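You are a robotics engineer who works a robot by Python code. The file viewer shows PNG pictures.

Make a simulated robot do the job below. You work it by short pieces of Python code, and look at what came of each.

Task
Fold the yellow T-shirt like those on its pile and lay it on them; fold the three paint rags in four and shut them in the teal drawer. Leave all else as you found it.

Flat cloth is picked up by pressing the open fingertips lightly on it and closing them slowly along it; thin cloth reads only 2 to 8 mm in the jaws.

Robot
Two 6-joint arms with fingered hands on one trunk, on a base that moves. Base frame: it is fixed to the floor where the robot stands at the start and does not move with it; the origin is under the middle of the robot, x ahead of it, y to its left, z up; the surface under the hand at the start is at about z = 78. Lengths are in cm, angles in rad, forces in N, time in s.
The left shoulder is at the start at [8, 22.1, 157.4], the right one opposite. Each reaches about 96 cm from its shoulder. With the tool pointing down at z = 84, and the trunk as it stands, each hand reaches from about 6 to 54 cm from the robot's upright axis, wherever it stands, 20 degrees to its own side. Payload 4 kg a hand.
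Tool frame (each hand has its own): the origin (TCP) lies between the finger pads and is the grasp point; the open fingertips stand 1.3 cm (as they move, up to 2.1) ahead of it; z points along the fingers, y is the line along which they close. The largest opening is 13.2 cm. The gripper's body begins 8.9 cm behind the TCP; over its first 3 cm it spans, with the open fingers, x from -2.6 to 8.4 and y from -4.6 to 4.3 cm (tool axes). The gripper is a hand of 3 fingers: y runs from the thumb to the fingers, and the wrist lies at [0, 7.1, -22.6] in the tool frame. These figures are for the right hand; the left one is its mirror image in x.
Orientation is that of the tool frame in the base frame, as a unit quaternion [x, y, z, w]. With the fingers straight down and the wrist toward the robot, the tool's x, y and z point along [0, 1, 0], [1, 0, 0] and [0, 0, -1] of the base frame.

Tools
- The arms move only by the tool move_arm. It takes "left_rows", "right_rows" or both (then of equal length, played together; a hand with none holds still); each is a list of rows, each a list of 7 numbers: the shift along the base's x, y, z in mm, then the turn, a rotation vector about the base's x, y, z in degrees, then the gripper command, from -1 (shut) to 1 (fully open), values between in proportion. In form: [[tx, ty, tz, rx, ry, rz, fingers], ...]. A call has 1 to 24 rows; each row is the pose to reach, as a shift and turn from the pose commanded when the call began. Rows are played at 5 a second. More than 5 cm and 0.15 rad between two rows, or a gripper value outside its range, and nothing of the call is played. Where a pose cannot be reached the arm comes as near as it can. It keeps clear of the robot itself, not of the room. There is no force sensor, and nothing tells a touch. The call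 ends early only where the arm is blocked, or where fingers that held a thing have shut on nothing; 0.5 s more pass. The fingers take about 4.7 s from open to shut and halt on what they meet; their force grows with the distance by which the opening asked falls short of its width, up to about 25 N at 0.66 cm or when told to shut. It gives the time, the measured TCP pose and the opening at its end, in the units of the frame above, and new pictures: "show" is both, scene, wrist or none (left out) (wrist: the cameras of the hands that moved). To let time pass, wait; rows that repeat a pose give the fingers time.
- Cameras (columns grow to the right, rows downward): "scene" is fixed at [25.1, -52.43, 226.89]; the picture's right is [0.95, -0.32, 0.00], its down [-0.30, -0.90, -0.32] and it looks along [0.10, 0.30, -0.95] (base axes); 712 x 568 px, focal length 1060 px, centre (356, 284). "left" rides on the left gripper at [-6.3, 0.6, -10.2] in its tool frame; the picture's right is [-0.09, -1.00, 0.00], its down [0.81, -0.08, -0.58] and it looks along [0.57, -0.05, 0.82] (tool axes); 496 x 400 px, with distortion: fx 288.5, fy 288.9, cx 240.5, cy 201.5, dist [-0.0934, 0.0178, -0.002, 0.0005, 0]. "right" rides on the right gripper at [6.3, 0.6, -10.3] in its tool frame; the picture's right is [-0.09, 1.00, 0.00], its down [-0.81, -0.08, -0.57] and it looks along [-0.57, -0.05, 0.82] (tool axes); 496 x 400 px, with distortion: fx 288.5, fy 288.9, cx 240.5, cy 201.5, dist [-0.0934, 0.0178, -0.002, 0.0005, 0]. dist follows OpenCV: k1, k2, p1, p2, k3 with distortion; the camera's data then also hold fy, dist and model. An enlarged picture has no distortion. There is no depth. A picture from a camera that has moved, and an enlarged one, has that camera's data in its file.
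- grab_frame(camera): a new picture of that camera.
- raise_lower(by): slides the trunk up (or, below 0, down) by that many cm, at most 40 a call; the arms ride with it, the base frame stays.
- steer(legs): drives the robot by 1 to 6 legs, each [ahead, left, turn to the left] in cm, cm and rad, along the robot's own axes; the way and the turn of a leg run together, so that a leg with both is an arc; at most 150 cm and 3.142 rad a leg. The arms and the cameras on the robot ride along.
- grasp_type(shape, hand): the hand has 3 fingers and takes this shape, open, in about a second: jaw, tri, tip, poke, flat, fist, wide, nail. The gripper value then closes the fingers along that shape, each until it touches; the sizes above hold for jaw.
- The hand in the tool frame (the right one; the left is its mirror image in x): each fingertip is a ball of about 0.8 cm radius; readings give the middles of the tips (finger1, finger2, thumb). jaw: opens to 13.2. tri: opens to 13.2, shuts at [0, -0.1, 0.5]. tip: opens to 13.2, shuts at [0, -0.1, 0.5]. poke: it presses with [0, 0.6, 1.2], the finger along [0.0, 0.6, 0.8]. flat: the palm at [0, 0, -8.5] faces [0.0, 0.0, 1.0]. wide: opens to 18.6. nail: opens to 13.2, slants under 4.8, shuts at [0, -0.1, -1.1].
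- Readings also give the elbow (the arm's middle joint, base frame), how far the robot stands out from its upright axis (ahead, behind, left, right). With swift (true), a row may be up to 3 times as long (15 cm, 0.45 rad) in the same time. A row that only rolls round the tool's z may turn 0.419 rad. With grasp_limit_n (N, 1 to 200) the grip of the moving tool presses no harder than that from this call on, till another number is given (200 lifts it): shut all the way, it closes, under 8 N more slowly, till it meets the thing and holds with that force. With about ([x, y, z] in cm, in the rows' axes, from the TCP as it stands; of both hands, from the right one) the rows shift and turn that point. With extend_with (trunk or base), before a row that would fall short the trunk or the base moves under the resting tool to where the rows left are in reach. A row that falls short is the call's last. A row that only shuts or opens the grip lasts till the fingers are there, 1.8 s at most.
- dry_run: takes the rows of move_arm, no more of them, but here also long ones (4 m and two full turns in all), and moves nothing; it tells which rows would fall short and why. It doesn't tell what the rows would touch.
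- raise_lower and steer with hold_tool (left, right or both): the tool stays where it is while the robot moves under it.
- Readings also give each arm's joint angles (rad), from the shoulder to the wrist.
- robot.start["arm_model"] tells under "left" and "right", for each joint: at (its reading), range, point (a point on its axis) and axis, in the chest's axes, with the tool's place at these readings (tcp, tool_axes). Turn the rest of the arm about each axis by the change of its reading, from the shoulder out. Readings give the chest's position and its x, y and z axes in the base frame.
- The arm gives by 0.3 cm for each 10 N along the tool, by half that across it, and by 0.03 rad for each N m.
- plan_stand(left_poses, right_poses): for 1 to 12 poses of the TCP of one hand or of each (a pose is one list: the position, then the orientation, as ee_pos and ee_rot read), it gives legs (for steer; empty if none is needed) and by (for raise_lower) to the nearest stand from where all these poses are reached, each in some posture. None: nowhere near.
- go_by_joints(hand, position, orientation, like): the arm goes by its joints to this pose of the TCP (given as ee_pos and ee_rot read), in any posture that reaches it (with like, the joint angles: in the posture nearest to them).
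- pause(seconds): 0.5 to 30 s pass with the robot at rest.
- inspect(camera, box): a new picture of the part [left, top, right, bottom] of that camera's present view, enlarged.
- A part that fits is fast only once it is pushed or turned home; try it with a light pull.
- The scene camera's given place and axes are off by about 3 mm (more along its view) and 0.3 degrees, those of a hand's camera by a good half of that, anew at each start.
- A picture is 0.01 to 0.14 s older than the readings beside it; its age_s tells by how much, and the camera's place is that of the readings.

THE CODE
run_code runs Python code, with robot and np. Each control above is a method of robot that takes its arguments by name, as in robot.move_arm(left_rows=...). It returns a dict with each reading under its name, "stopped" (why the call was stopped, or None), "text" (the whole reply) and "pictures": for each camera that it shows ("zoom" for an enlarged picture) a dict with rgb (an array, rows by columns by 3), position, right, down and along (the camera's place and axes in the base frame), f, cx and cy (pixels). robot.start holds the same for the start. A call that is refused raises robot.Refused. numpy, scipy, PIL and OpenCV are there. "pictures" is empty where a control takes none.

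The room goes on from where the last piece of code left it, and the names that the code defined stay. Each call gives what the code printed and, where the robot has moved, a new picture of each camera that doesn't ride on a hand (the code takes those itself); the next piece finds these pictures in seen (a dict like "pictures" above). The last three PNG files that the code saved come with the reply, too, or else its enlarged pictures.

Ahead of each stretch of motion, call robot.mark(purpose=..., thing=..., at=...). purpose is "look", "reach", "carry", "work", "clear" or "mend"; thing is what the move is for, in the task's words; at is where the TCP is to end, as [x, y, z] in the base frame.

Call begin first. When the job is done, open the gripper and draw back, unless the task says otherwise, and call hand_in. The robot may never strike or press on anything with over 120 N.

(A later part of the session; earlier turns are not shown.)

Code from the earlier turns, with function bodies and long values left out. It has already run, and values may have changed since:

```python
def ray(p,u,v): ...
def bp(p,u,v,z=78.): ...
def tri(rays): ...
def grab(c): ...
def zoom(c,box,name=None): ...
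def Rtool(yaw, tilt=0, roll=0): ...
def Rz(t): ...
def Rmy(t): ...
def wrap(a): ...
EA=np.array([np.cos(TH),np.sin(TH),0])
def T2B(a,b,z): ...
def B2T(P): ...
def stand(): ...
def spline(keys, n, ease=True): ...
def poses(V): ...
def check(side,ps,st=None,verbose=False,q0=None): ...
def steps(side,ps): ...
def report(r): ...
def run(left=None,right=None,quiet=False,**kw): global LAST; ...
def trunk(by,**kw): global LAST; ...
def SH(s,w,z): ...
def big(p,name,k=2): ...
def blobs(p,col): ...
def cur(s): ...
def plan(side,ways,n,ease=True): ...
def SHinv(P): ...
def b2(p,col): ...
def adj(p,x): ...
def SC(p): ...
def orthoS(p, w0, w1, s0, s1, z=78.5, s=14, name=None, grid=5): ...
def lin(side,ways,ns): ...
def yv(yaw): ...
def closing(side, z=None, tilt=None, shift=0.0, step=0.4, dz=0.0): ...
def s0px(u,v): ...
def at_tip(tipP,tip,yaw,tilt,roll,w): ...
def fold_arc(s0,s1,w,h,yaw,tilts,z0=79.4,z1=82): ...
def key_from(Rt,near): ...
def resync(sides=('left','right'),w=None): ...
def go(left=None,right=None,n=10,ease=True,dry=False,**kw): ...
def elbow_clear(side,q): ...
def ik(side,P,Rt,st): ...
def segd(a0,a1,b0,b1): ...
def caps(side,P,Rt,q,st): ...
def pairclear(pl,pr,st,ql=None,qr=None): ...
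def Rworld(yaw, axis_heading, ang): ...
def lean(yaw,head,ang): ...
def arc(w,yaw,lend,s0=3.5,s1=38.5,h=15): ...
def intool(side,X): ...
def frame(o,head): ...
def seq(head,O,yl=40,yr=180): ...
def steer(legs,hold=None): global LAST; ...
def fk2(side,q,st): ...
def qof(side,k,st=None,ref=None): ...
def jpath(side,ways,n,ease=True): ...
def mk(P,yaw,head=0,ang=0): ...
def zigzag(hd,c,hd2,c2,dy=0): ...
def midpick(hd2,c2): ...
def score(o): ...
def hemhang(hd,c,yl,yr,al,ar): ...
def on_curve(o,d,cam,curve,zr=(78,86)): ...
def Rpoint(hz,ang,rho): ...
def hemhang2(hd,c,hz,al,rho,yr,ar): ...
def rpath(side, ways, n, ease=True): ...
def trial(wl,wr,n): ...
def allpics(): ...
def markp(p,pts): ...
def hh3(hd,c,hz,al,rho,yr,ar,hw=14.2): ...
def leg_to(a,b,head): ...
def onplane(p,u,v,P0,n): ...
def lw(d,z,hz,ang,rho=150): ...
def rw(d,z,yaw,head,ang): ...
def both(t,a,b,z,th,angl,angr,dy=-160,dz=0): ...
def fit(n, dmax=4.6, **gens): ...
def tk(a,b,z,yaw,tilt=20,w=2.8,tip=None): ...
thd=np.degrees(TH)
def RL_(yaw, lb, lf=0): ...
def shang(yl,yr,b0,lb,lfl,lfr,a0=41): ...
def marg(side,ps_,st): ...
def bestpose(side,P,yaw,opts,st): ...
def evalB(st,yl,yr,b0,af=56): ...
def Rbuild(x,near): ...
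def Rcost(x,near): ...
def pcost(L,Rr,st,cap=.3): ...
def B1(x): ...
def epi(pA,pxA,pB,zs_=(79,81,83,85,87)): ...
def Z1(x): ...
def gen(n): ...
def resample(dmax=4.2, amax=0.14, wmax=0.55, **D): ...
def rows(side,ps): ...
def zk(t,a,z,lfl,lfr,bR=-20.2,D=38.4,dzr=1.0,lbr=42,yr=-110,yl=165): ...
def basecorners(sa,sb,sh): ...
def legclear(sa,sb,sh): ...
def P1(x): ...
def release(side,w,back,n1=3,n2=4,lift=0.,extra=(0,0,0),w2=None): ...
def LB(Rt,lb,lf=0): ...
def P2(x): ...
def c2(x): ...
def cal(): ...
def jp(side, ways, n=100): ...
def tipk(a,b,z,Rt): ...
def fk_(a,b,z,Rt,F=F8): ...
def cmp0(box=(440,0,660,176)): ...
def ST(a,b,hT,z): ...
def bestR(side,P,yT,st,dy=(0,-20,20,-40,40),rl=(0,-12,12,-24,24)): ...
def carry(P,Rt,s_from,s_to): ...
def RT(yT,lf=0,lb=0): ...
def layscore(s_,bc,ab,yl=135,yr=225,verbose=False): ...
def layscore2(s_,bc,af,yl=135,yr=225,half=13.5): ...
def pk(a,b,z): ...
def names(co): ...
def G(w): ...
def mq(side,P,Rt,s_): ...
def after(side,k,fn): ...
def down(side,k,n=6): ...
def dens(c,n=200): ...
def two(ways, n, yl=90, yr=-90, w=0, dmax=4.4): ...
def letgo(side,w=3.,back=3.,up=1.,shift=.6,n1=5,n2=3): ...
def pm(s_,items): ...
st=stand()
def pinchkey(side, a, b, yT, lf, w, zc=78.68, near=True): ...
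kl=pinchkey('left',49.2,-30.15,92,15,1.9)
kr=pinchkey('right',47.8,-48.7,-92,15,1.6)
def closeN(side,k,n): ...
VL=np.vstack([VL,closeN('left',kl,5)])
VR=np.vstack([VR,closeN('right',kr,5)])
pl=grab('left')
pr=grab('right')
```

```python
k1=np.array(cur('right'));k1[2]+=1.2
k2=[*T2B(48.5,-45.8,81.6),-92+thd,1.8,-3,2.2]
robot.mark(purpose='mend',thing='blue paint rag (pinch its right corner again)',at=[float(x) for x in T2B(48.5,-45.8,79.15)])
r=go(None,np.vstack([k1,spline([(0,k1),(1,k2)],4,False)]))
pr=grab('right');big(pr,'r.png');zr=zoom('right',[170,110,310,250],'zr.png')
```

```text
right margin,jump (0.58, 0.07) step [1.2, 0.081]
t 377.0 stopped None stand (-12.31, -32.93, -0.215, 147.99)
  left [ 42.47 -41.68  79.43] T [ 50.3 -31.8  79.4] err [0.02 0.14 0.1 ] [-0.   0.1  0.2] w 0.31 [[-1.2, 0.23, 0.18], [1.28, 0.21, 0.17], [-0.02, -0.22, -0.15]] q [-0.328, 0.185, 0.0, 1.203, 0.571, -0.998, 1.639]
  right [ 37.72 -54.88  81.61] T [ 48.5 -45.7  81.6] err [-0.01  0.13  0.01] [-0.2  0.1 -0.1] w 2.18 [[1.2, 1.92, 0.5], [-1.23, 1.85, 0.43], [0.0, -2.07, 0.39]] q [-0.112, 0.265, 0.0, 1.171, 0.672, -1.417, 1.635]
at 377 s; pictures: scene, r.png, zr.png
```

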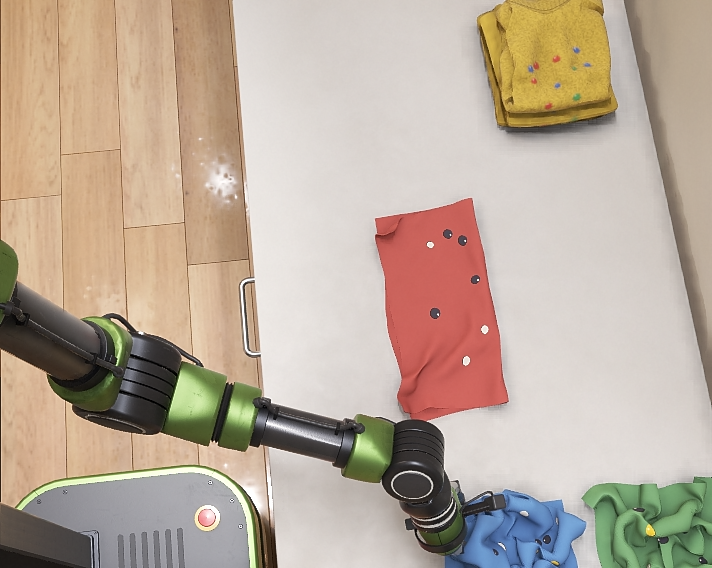

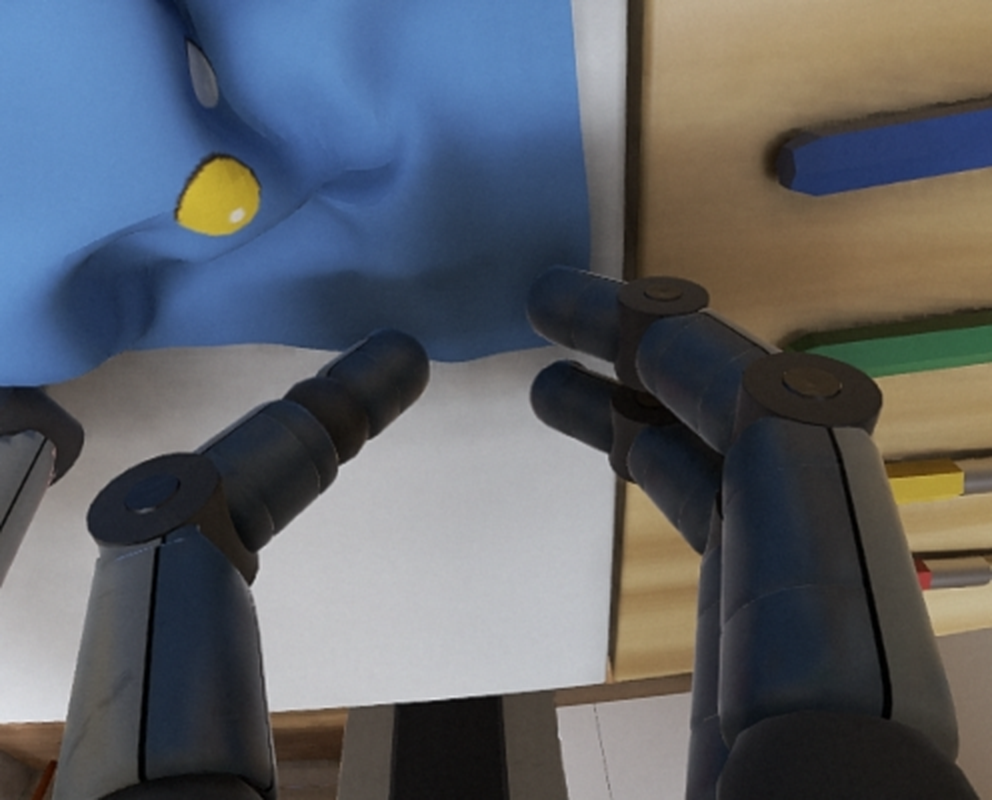

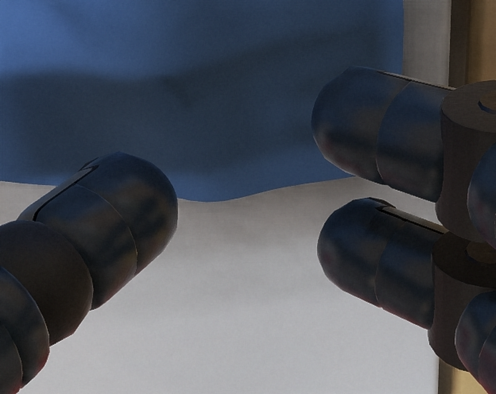

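```python
print([B2T(bp(pr,u/2,v/2,78.2)).round(2) for u,v in[(590,262),(586,200),(545,346),(450,362),(330,350),(250,343)]])
e=B2T(bp(pr,590/2,262/2,78.2));n_=B2T(bp(pr,545/2,346/2,78.2))
kr=[*T2B(n_[0]+1.55,e[1]+.45+1.9,79.12),-92+thd,2.2,0,2.2];print(B2T(kr[:3]))
VR=plan('right',[(1,kr)],4);VR=np.vstack([VR,closeN('right',kr,6)])
r=go(None,VR)
pr=grab('right');big(pr,'r.png');zr=zoom('right',[170,110,310,250],'zr.png')
```

```text
[array([ 48.9, -48.7,  78.2]), array([ 50.47, -48.63,  78.2 ]), array([ 46.6 , -47.43,  78.2 ]), array([ 46.48, -44.79,  78.2 ]), array([ 47.37, -41.64,  78.2 ]), array([ 47.92, -39.57,  78.2 ])]
[ 48.14868333 -46.34513346  79.12      ]
right margin,jump (0.6, 0.03) step [0.85, 0.018]
t 380.6 stopped None stand (-12.31, -32.93, -0.215, 148.0)
  left [ 42.47 -41.68  79.43] T [ 50.3 -31.8  79.4] err [0.02 0.14 0.1 ] [-0.1  0.2  0.1] w 0.31 [[-1.2, 0.23, 0.18], [1.28, 0.21, 0.17], [-0.02, -0.22, -0.15]] q [-0.328, 0.185, 0.0, 1.201, 0.571, -0.998, 1.639]
  right [ 37.3  -55.36  79.23] T [ 48.2 -46.2  79.2] err [0.03 0.11 0.11] [ 0.   0.2 -0.2] w 0.62 [[1.22, 0.56, 0.43], [-1.25, 0.55, 0.3], [0.01, -0.48, 0.04]] q [-0.105, 0.239, 0.0, 1.136, 0.675, -1.333, 1.56]
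at 381 s; pictures: scene, r.png, zr.png
```

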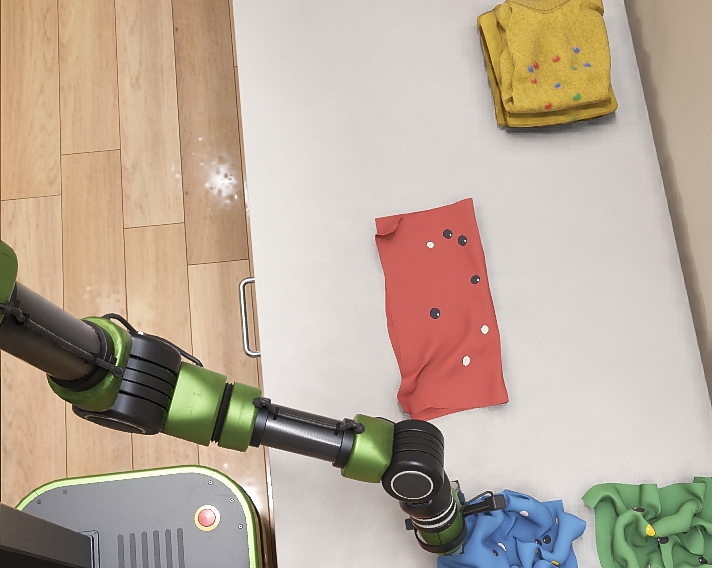

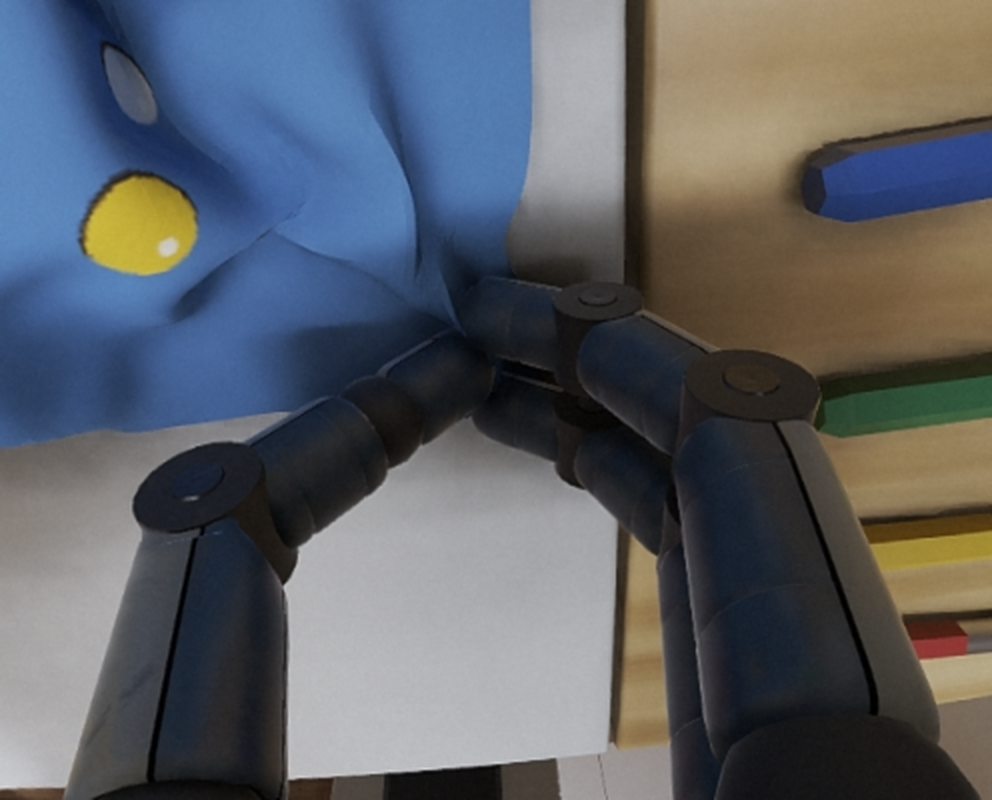

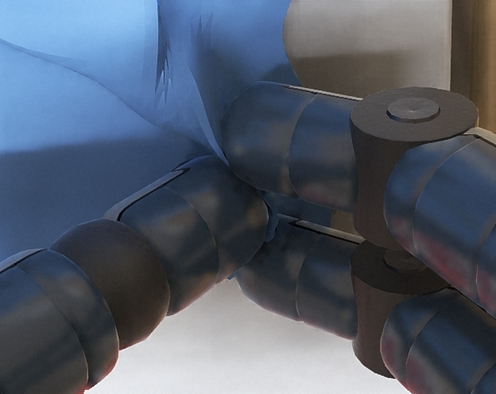

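```python
wl=[(.3,T2B(49.5,-31,84),RT(93,15),0),(1,T2B(48,-24.5,99),RT(98,18),0)];wr=[(.3,T2B(48.2,-46.2,84),RT(-93,4),0),(1,T2B(48,-45.5,99),RT(-98,14),0)]
V=fit(8,left=lambda n:rpath('left',wl,n),right=lambda n:rpath('right',wr,n))
robot.mark(purpose='work',thing='blue paint rag (lift and spread it)',at=[float(x) for x in T2B(47,-46.5,104)])
r=go(V['left'],V['right'])
pl=grab('left');big(pl,'l.png');pr=grab('right');big(pr,'r.png')
```

```text
left margin,jump (0.53, 0.13) step [4.16, 0.048]
right margin,jump (0.47, 0.13) step [3.73, 0.046]
t 382.8 stopped None stand (-12.31, -32.93, -0.215, 147.99)
  left [ 41.73 -33.96  98.99] T [ 48.  -24.4  99. ] err [-0.01  0.13 -0.01] [-0.2  0.3 -0.4] w 0.0 [[-1.26, 0.29, 0.37], [1.26, 0.25, 0.37], [-0.07, -0.25, 0.1]] q [-0.113, 0.016, 0.0, 1.95, 0.646, -1.482, 1.813]
  right [ 37.31 -54.46  99.06] T [ 48.  -45.3  99.1] err [0.01 0.16 0.06] [-0.1  0.1 -0.1] w 0.62 [[1.22, 0.56, 0.43], [-1.25, 0.55, 0.3], [0.01, -0.48, 0.04]] q [-0.126, 0.061, 0.0, 1.916, 0.639, -1.536, 1.871]
at 383 s; pictures: scene, l.png, r.png
```

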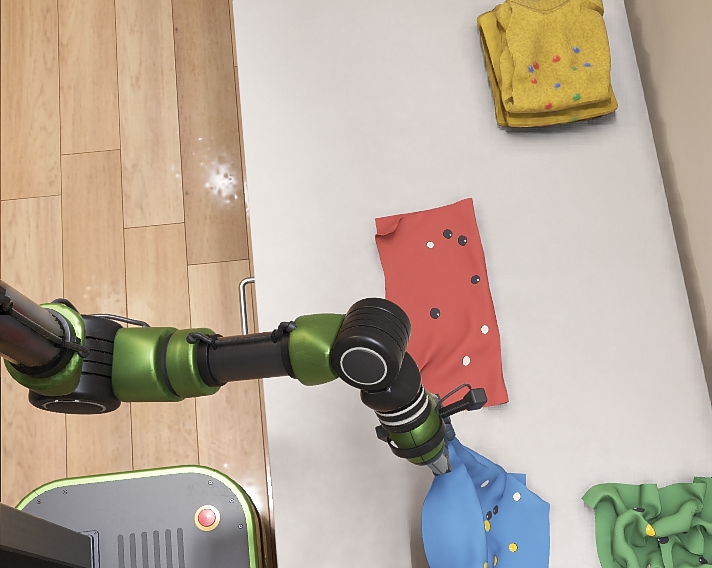

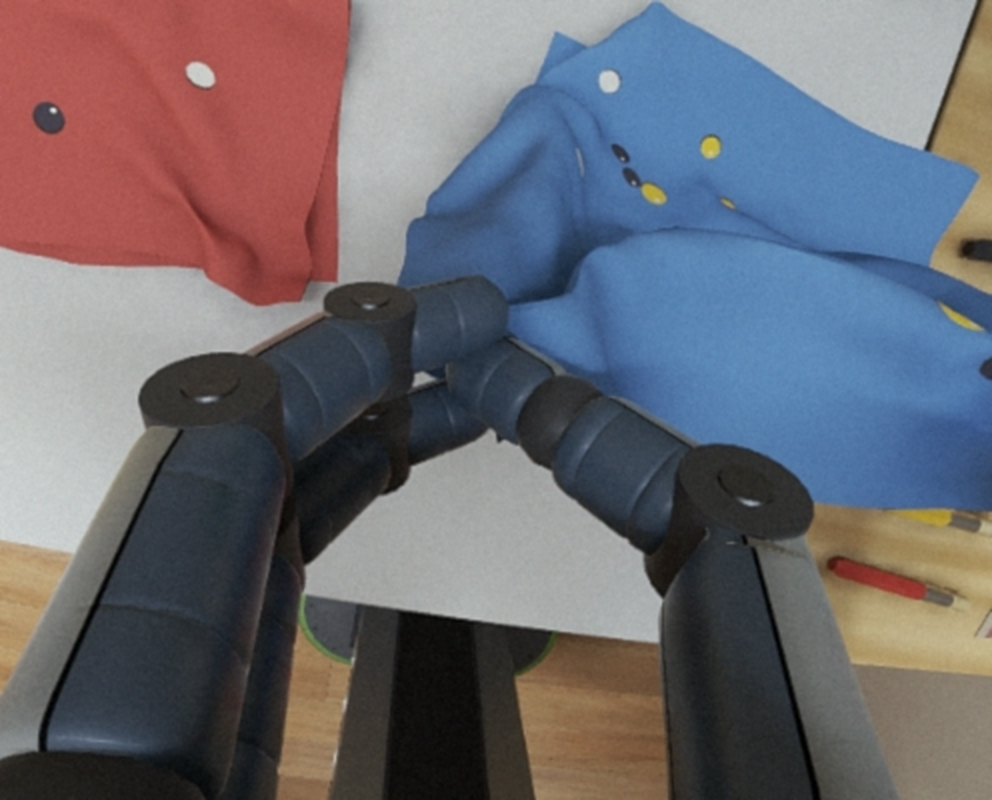

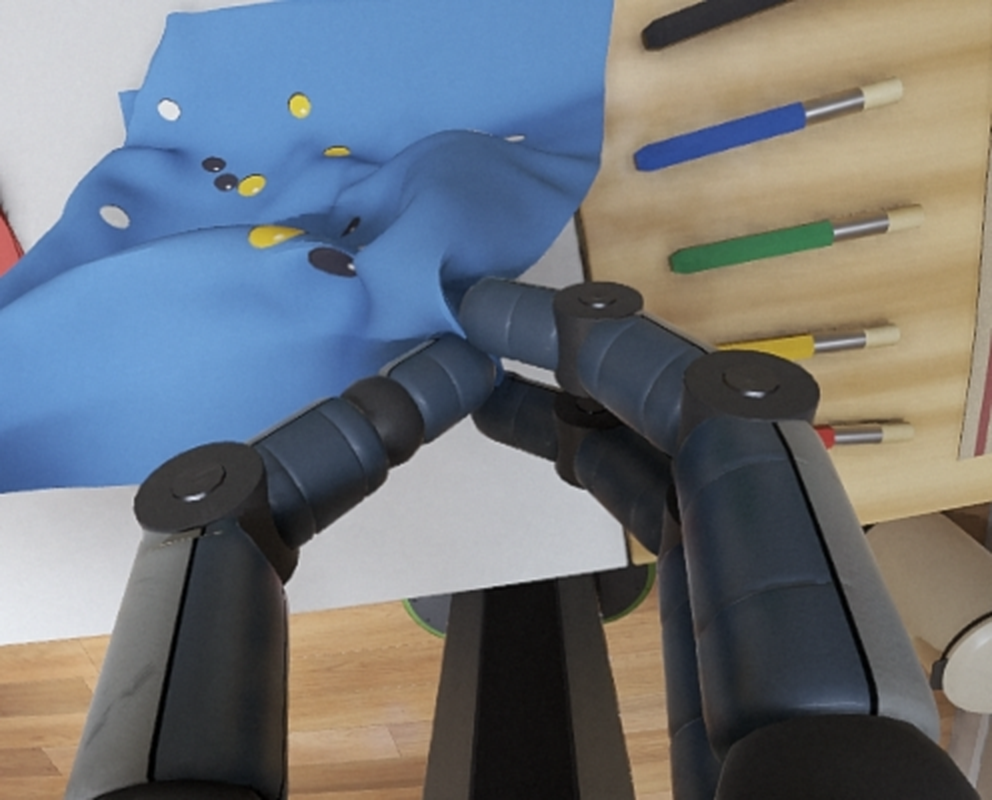

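```python
wl=[(1,T2B(48,-21.8,106),RT(100,18),0)];wr=[(1,T2B(48,-45.6,106),RT(-100,14),0)]
r=go(rpath('left',wl,5),rpath('right',wr,5))
pl=grab('left');big(pl,'l.png');pr=grab('right');big(pr,'r.png');zs=zoom('scene',[390,380,610,568],'zs.png')
```

```text
left margin,jump (0.35, 0.05) step [2.0, 0.009]
right margin,jump (0.32, 0.04) step [1.87, 0.009]
t 384.6 stopped None stand (-12.31, -32.93, -0.215, 147.99)
  left [ 42.37 -31.31 105.98] T [ 48.  -21.6 106. ] err [ 0.06  0.14 -0.02] [0.1 0.2 0. ] w 0.0 [[-1.26, 0.29, 0.37], [1.26, 0.25, 0.37], [-0.07, -0.25, 0.1]] q [-0.047, 0.079, 0.0, 2.098, 0.663, -1.662, 1.923]
  right [ 37.33 -54.56 106.02] T [ 48.  -45.4 106. ] err [0.05 0.15 0.02] [-0.   0.2  0.1] w 0.62 [[1.22, 0.56, 0.43], [-1.25, 0.55, 0.3], [0.01, -0.48, 0.04]] q [-0.122, 0.129, 0.0, 2.049, 0.641, -1.682, 2.014]
at 385 s; pictures: scene, l.png, r.png, zs.png
```

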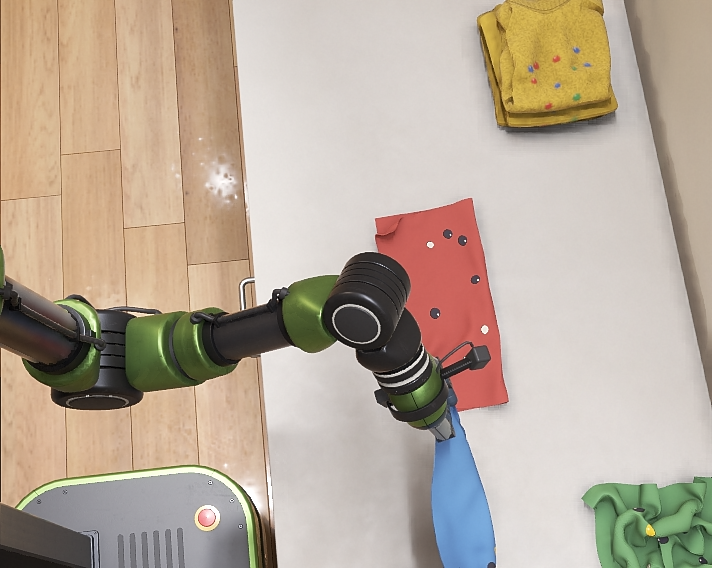

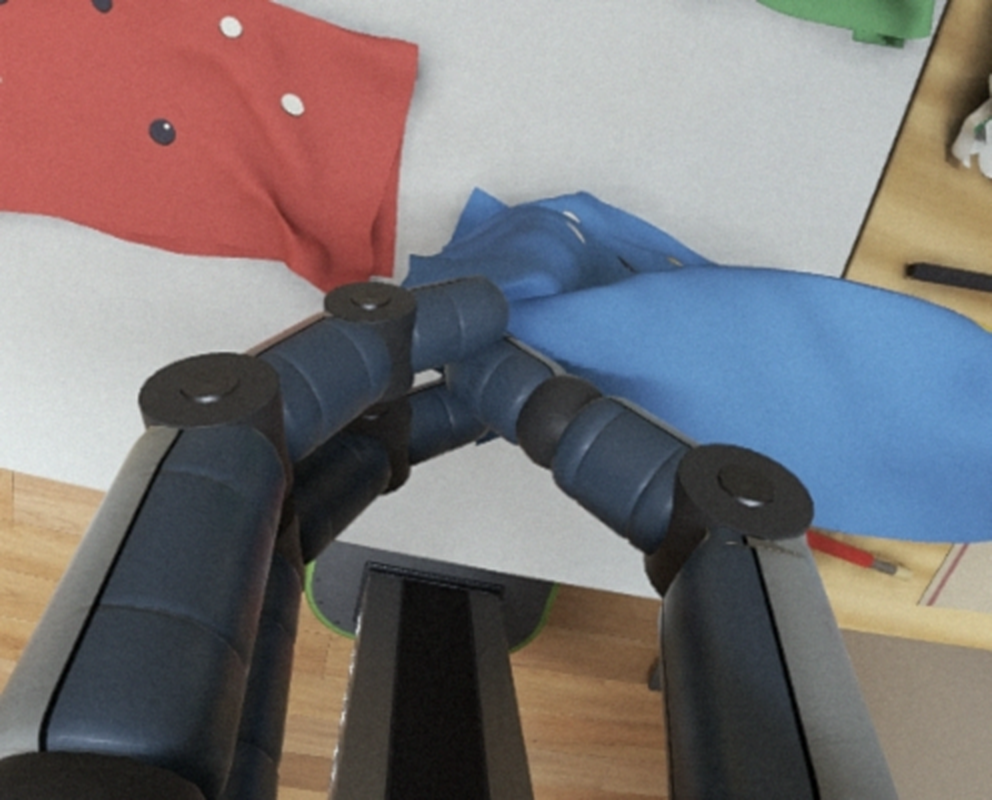

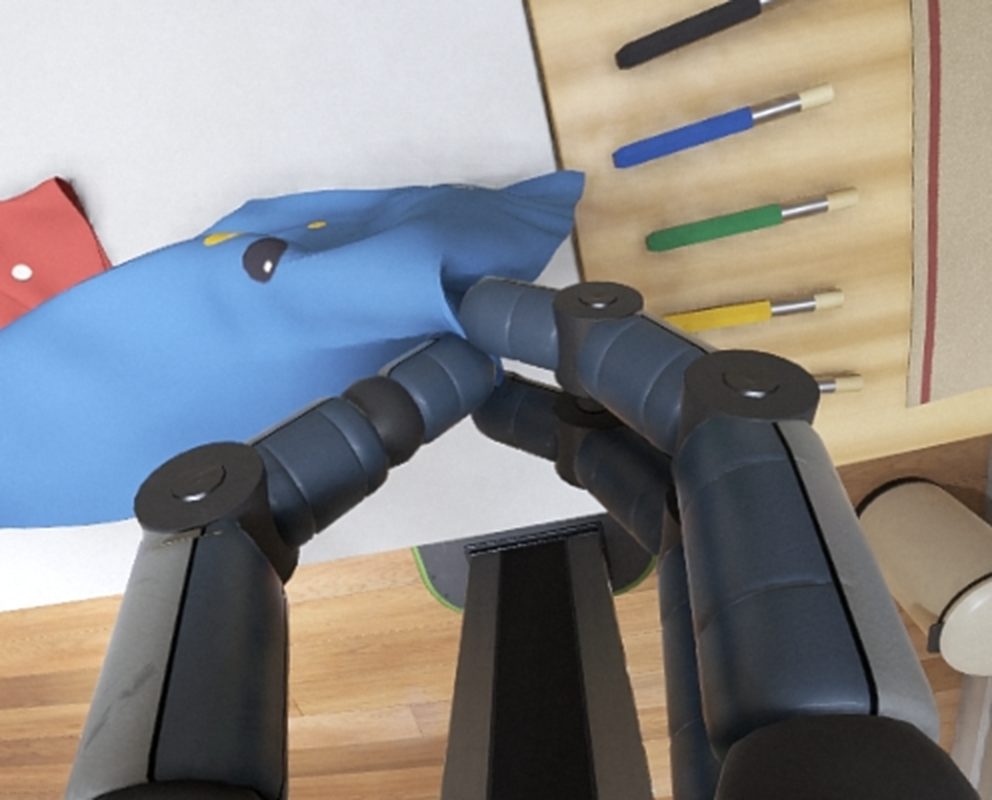

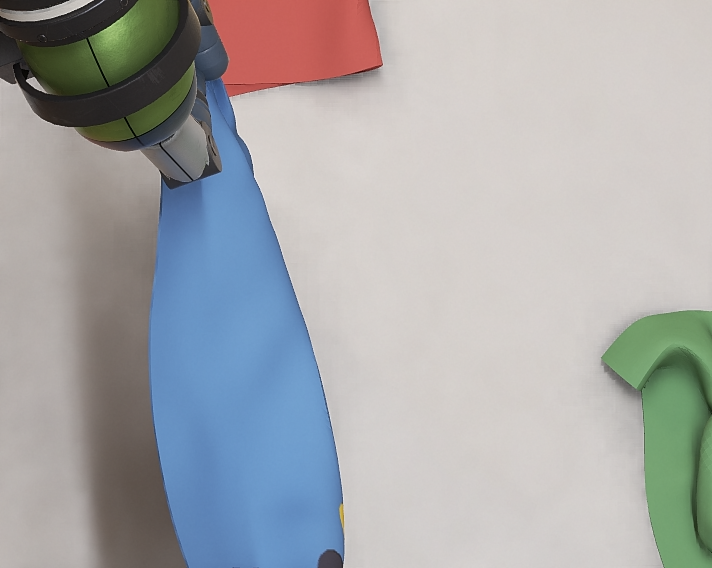

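```python
S_=SC(zs)
for nm,c,px in[('BL',pl,(478,187)),('Ztip',pl,(582,192)),('sideL',pl,(410,255)),('BR',pr,(583,172)),('Ztip?',pr,(248,200))]:print(nm,[B2T(bp(c,px[0]/2,px[1]/2,z)).round(1) for z in(78.2,80,85)])
for px in[(160,205),(150,340),(160,460),(185,560)]:
    print(px);epi(S_,px,pl,(101,103,105))
X,e=tri([ray(S_,331,560),ray(pr,264/2,260/2)]);print('black dab',B2T(X).round(1),e)
X,e=tri([ray(S_,342,516),ray(pr,220/2,240/2)]);print('yellow dab',B2T(X).round(1),e)
zl=zoom('left',[190,70,400,230],'zl.png');zr=zoom('right',[80,60,320,230],'zr.png')
```

```text
BL [array([ 53.3, -22.3,  78.2]), array([ 53.2, -22.2,  80. ]), array([ 52.9, -21.9,  85. ])]
Ztip [array([ 54.8, -29. ,  78.2]), array([ 54.6, -28.6,  80. ]), array([ 54.1, -27.5,  85. ])]
sideL [array([ 48. , -19. ,  78.2]), array([ 48.1, -19.1,  80. ]), array([ 48.5, -19.2,  85. ])]
BR [array([ 50.7, -51.1,  78.2]), array([ 50.7, -50.9,  80. ]), array([ 50.8, -50.4,  85. ])]
Ztip? [array([ 54.7, -29.2,  78.2]), array([ 54.6, -30.1,  80. ]), array([ 54.2, -32.3,  85. ])]
(160, 205)
   z 101 [ 47.2 -25.7 101. ] [295. 192.]
   z 103 [ 47. -26. 103.] [308. 206.]
   z 105 [ 46.8 -26.3 105. ] [325. 224.]
(150, 340)
   z 101 [ 46.1 -30.9 101. ] [362. 225.]
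   z 103 [ 45.9 -31.1 103. ] [380. 241.]
   z 105 [ 45.8 -31.4 105. ] [402. 261.]
(160, 460)
   z 101 [ 45.9 -35.4 101. ] [418. 241.]
   z 103 [ 45.7 -35.6 103. ] [438. 257.]
   z 105 [ 45.5 -35.8 105. ] [463. 276.]
(185, 560)
   z 101 [ 46.3 -39.2 101. ] [462. 245.]
   z 103 [ 46.2 -39.3 103. ] [485. 260.]
   z 105 [ 46.  -39.5 105. ] [511. 279.]
black dab [ 51.4 -40.  102.3] [0.2731024443967042, 0.2731024443967077]
yellow dab [ 52.3 -38.3 101. ] [0.24884860888409976, 0.24884860888408328]
at 385 s; pictures: zl.png, zr.png
```

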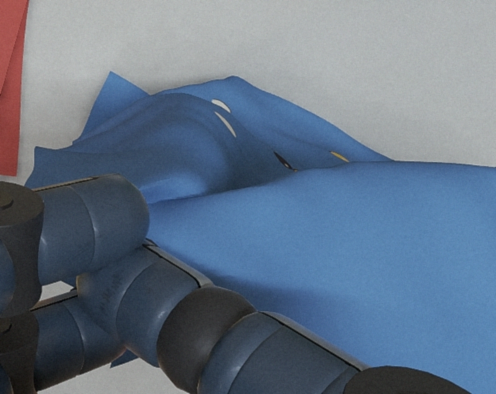

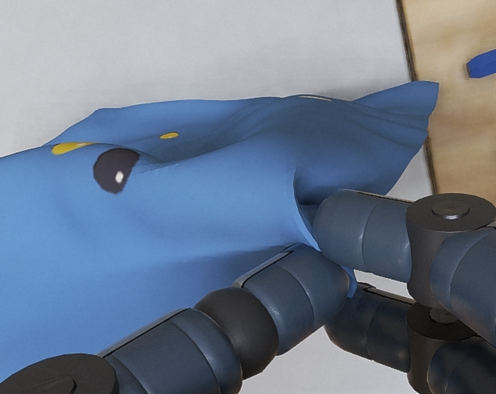

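```python
def two(ways,n,w=0,dmax=4.4):
    # ways: (t,a,bc,z,half,lf,yaw)
    f=lambda sg:[(q[0],T2B(q[1],q[2]+sg*q[4],q[3]),RT(sg*q[6],q[5]),w) for q in ways]
    return fit(n,dmax=dmax,left=lambda n:rpath('left',f(1),n),right=lambda n:rpath('right',f(-1),n))
V=two([(.2,39,-33.5,103.5,12.2,10,100),(.42,28,-33.5,97.5,12.2,2,102),(.54,24.3,-33.5,93.2,12.2,-3,104),(.68,28.5,-33.5,92,12.2,-12,107),(.84,33.5,-33.5,89.3,12.2,-21,110),(1,37.3,-33.5,85.7,12.2,-28,110)],18)
robot.mark(purpose='work',thing='blue paint rag (first fold)',at=[float(x) for x in T2B(43,-45.7,80.5)])
r=go(V['left'],V['right'])
pl=grab('left');big(pl,'l.png');pr=grab('right');big(pr,'r.png');zs=zoom('scene',[255,380,475,568],'zs.png')
```

```text
left margin,jump (0.23, 0.13) step [3.76, 0.074]
right margin,jump (0.26, 0.13) step [3.76, 0.074]
t 388.8 stopped None stand (-12.32, -32.93, -0.215, 147.99)
  left [ 31.93 -28.58  85.74] T [ 37.2 -21.2  85.7] err [-0.03  0.12  0.04] [-0.   0.3  0. ] w 0.0 [[-1.26, 0.29, 0.37], [1.26, 0.25, 0.37], [-0.07, -0.25, 0.1]] q [-0.035, 0.131, 0.0, 1.421, 0.665, -1.7, 2.161]
  right [ 26.78 -52.4   85.75] T [ 37.2 -45.6  85.8] err [-0.02  0.15  0.05] [0.1 0.4 0.1] w 0.59 [[1.22, 0.56, 0.43], [-1.25, 0.55, 0.3], [0.01, -0.48, 0.04]] q [-0.115, 0.145, 0.0, 1.403, 0.67, -1.655, 2.218]
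at 390 s; pictures: scene, l.png, r.png, zs.png
```

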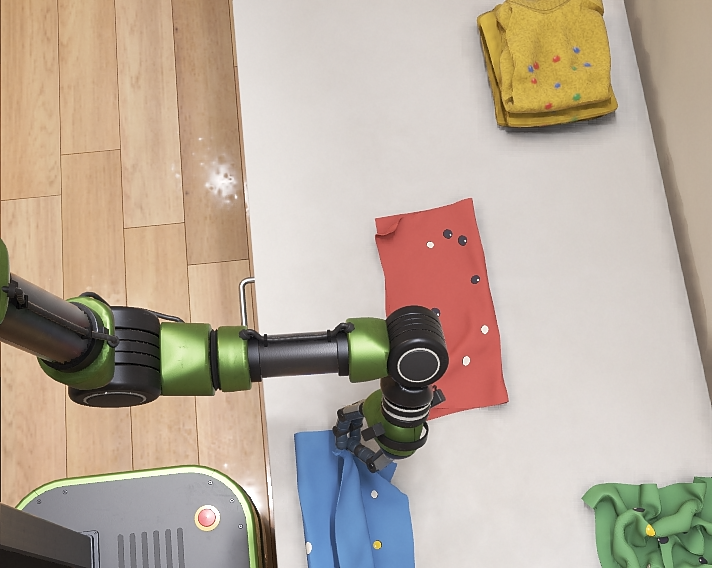

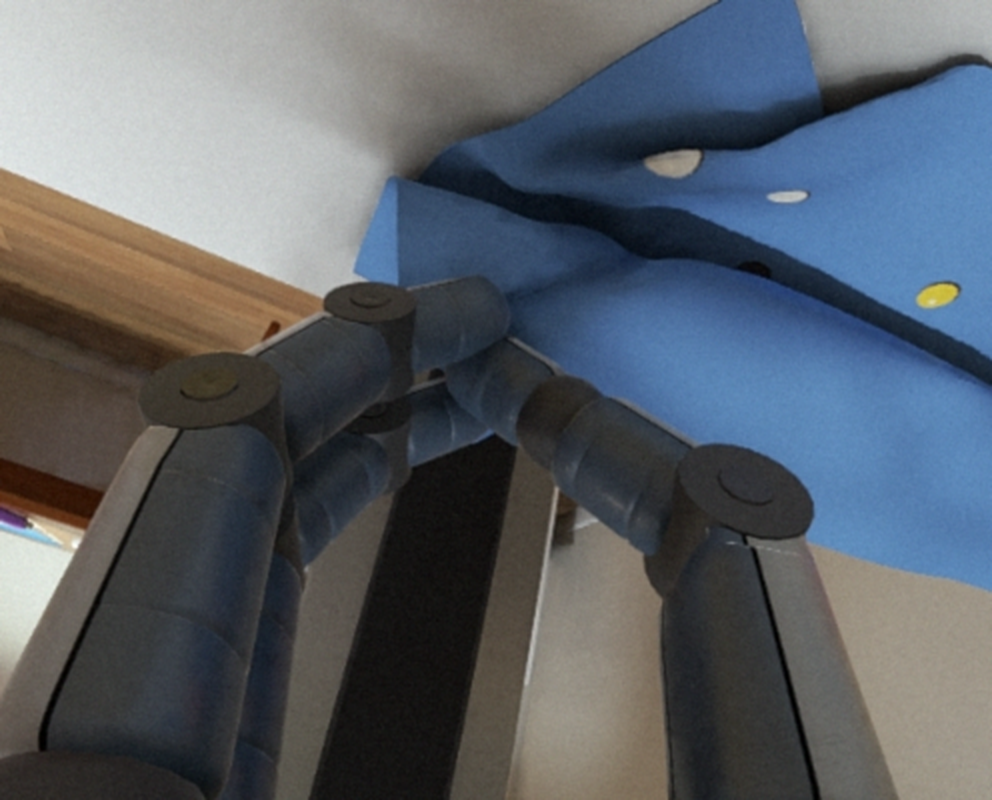

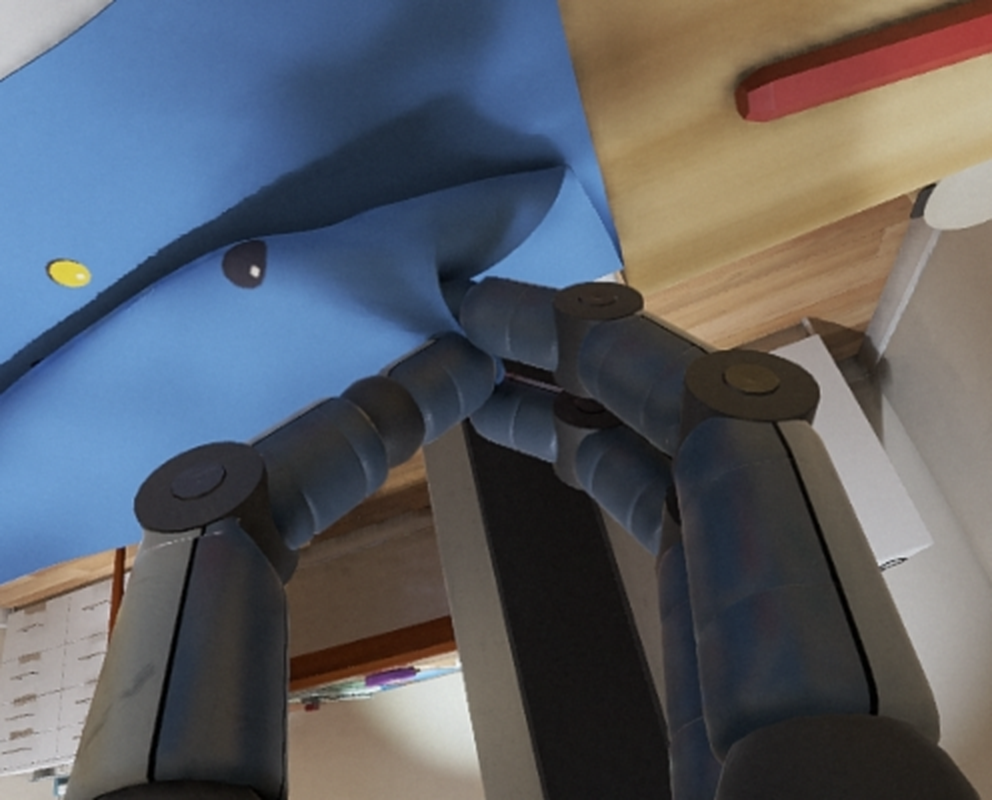

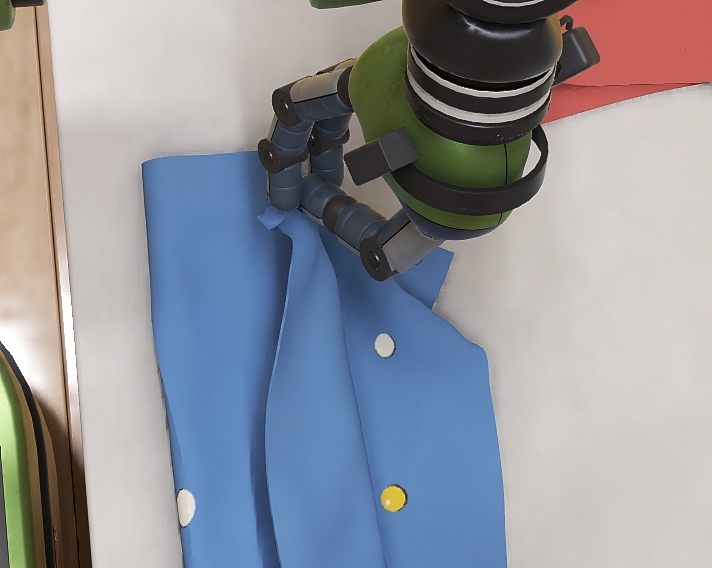

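```python
V=two([(.3,39,-33.5,95,12.2,-10,106),(.65,47,-33.5,106,12.2,10,102),(1,55,-33.5,111,12.2,20,100)],12)
robot.mark(purpose='mend',thing='blue paint rag (shake out a pleat)',at=[float(x) for x in T2B(55,-45.7,111)])
r=go(V['left'],V['right'])
pl=grab('left');big(pl,'l.png');pr=grab('right');big(pr,'r.png');zs=zoom('scene',[420,380,640,568],'zs.png')
```

```text
left margin,jump (0.23, 0.15) step [4.28, 0.107]
right margin,jump (0.27, 0.15) step [4.28, 0.107]
t 393.4 stopped None stand (-12.31, -32.93, -0.215, 147.99)
  left [ 49.34 -32.32 111.01] T [ 55.1 -21.2 111. ] err [0.08 0.12 0.01] [ 0.1  0.2 -0. ] w 0.0 [[-1.26, 0.29, 0.37], [1.26, 0.25, 0.37], [-0.01, -0.26, 0.06]] q [-0.028, 0.288, 0.0, 1.972, 0.679, -1.705, 1.939]
  right [ 44.15 -56.21 111.14] T [ 55.  -45.6 111.1] err [0.05 0.08 0.14] [ 0.1  0.1 -0. ] w 0.57 [[1.22, 0.56, 0.43], [-1.25, 0.55, 0.3], [0.01, -0.48, 0.04]] q [-0.106, 0.297, 0.0, 1.962, 0.635, -1.67, 1.984]
at 394 s; pictures: scene, l.png, r.png, zs.png
```

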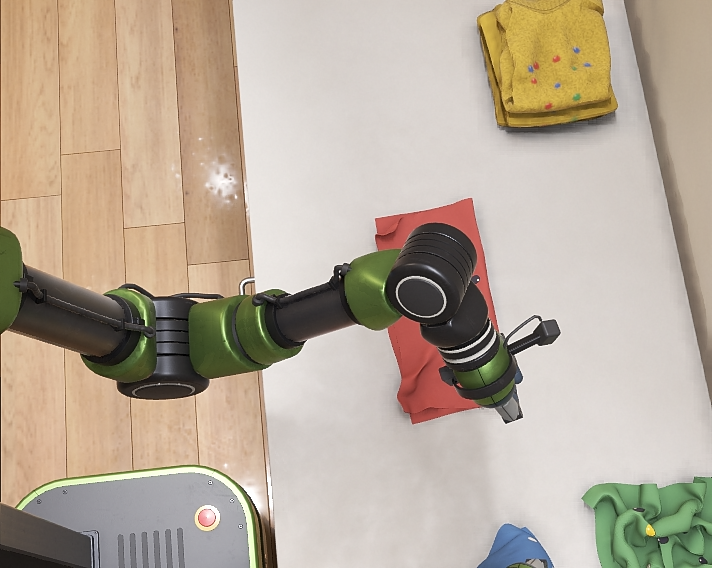

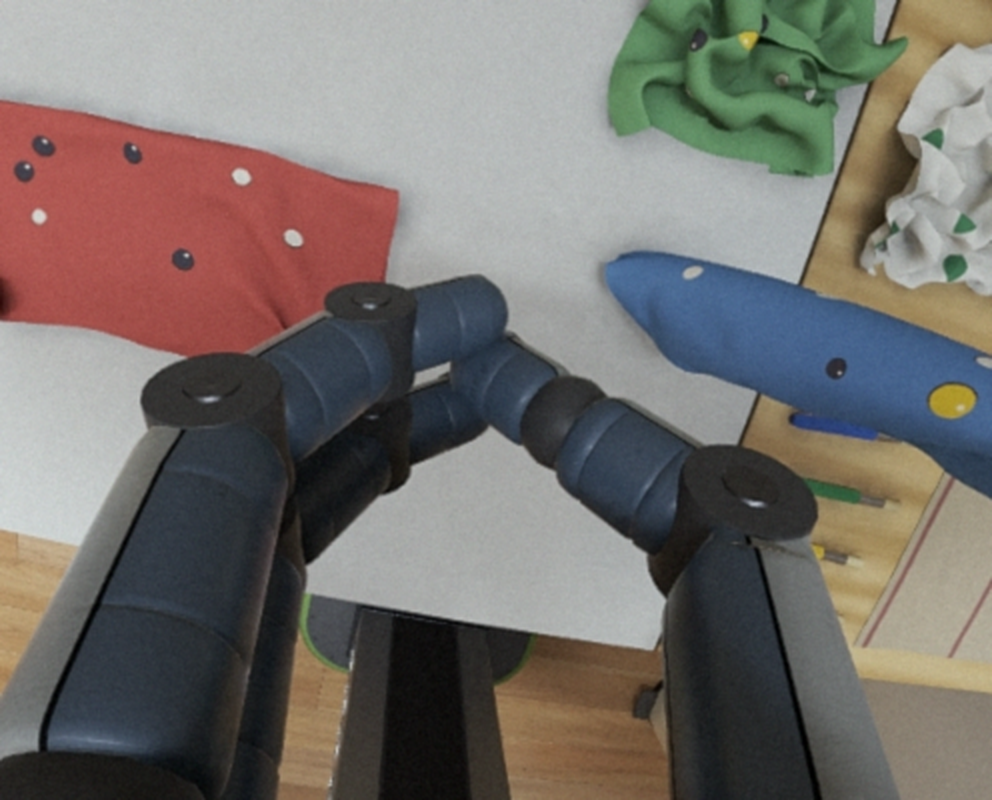

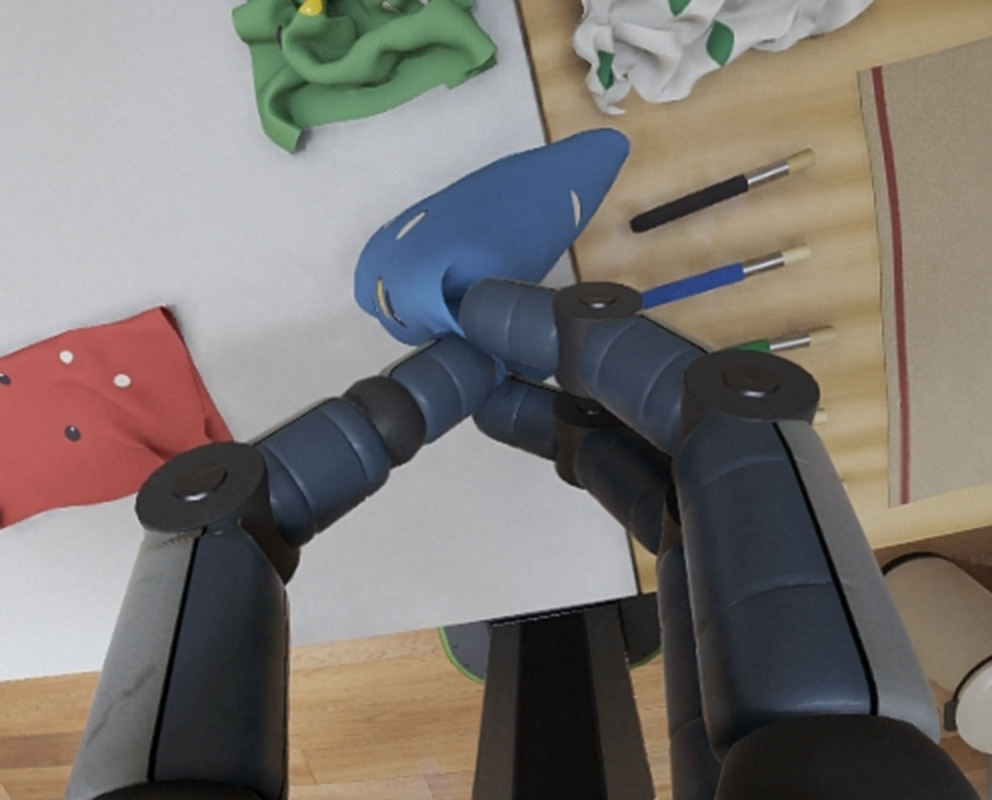

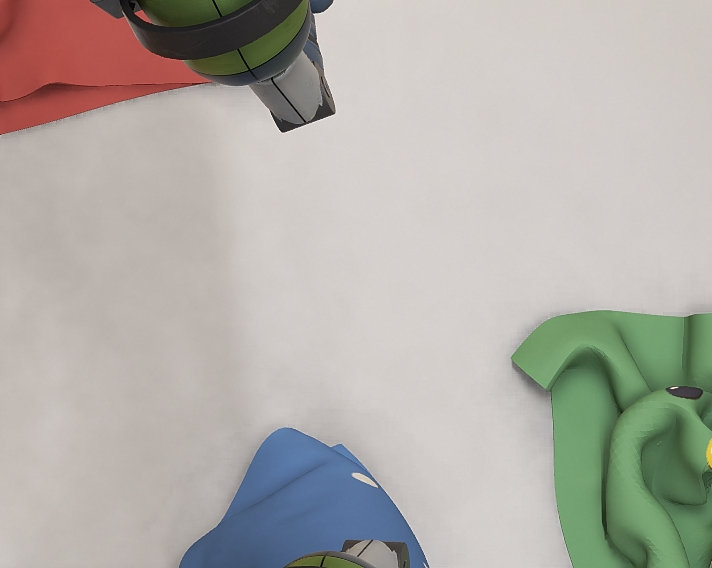

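```python
st=stand()
for P_ in[(50,-39,121),(54,-39,121)]:
    print([(y,lf,mq('right',T2B(*P_),RT(y,lf),st)[0]) for y in(-100,-115) for lf in(20,35,50)])
for P_ in[(48,-17,99)]:
    for y in(100,130,160,0):print(y,[(lb,lf,mq('left',T2B(*P_),RT(y,lf,lb),st)[0]) for lb in(-35,-55) for lf in(0,20,40)])
```

```text
[(-100, 20, 0.13), (-100, 35, 0.26), (-100, 50, 0.18), (-115, 20, 0.26), (-115, 35, 0.23), (-115, 50, 0.17)]
[(-100, 20, 0.18), (-100, 35, 0.38), (-100, 50, 0.29), (-115, 20, 0.3), (-115, 35, 0.35), (-115, 50, 0.28)]
100 [(-35, 0, 0.2), (-35, 20, 0.35), (-35, 40, 0.48), (-55, 0, 0.15), (-55, 20, 0.23), (-55, 40, 0.29)]
130 [(-35, 0, 0.49), (-35, 20, 0.59), (-35, 40, 0.35), (-55, 0, 0.46), (-55, 20, 0.57), (-55, 40, 0.54)]
160 [(-35, 0, 0.26), (-35, 20, 0.45), (-35, 40, 0.22), (-55, 0, 0.35), (-55, 20, 0.56), (-55, 40, 0.37)]
0 [(-35, 0, -0.5), (-35, 20, -0.29), (-35, 40, 0.03), (-55, 0, -0.46), (-55, 20, -0.27), (-55, 40, -0.01)]
at 394 s; pictures: none, as the robot has not moved
```

```python
V=fit(8,left=lambda n:rpath('left',[(1,T2B(50,-16,99),RT(115,18,-42),4.5)],n),right=lambda n:rpath('right',[(.5,T2B(54,-43,118),RT(-104,28),0),(1,T2B(52,-38,121.5),RT(-106,35),0)],n))
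robot.mark(purpose='mend',thing='blue paint rag (take its second corner again)',at=[float(x) for x in T2B(50,-30,95)])
r=go(V['left'],V['right'])
pl=grab('left');big(pl,'l.png');pr=grab('right');big(pr,'r.png');zs=zoom('scene',[420,380,640,568],'zs.png')
```

```text
left margin,jump (0.32, 0.14) step [2.34, 0.136]
right margin,jump (0.31, 0.06) step [2.57, 0.052]
t 397.2 stopped None stand (-12.32, -32.93, -0.215, 147.99)
  left [ 45.53 -26.    98.99] T [ 50.  -15.8  99. ] err [ 0.04  0.2  -0.01] [ 0.  -0.1 -0.3] w 4.51 [[-1.11, 3.05, 0.51], [1.19, 2.97, 0.55], [0.0, -3.11, 0.41]] q [0.405, 0.099, 0.0, 1.546, 1.496, -1.557, 1.665]
  right [ 42.83 -47.93 121.58] T [ 52.  -37.8 121.6] err [0.03 0.2  0.08] [ 0.   0.4 -0.1] w 0.57 [[1.22, 0.56, 0.43], [-1.25, 0.55, 0.3], [0.01, -0.48, 0.04]] q [-0.347, 0.288, 0.0, 2.251, 0.394, -1.58, 2.182]
at 398 s; pictures: scene, l.png, r.png, zs.png
```

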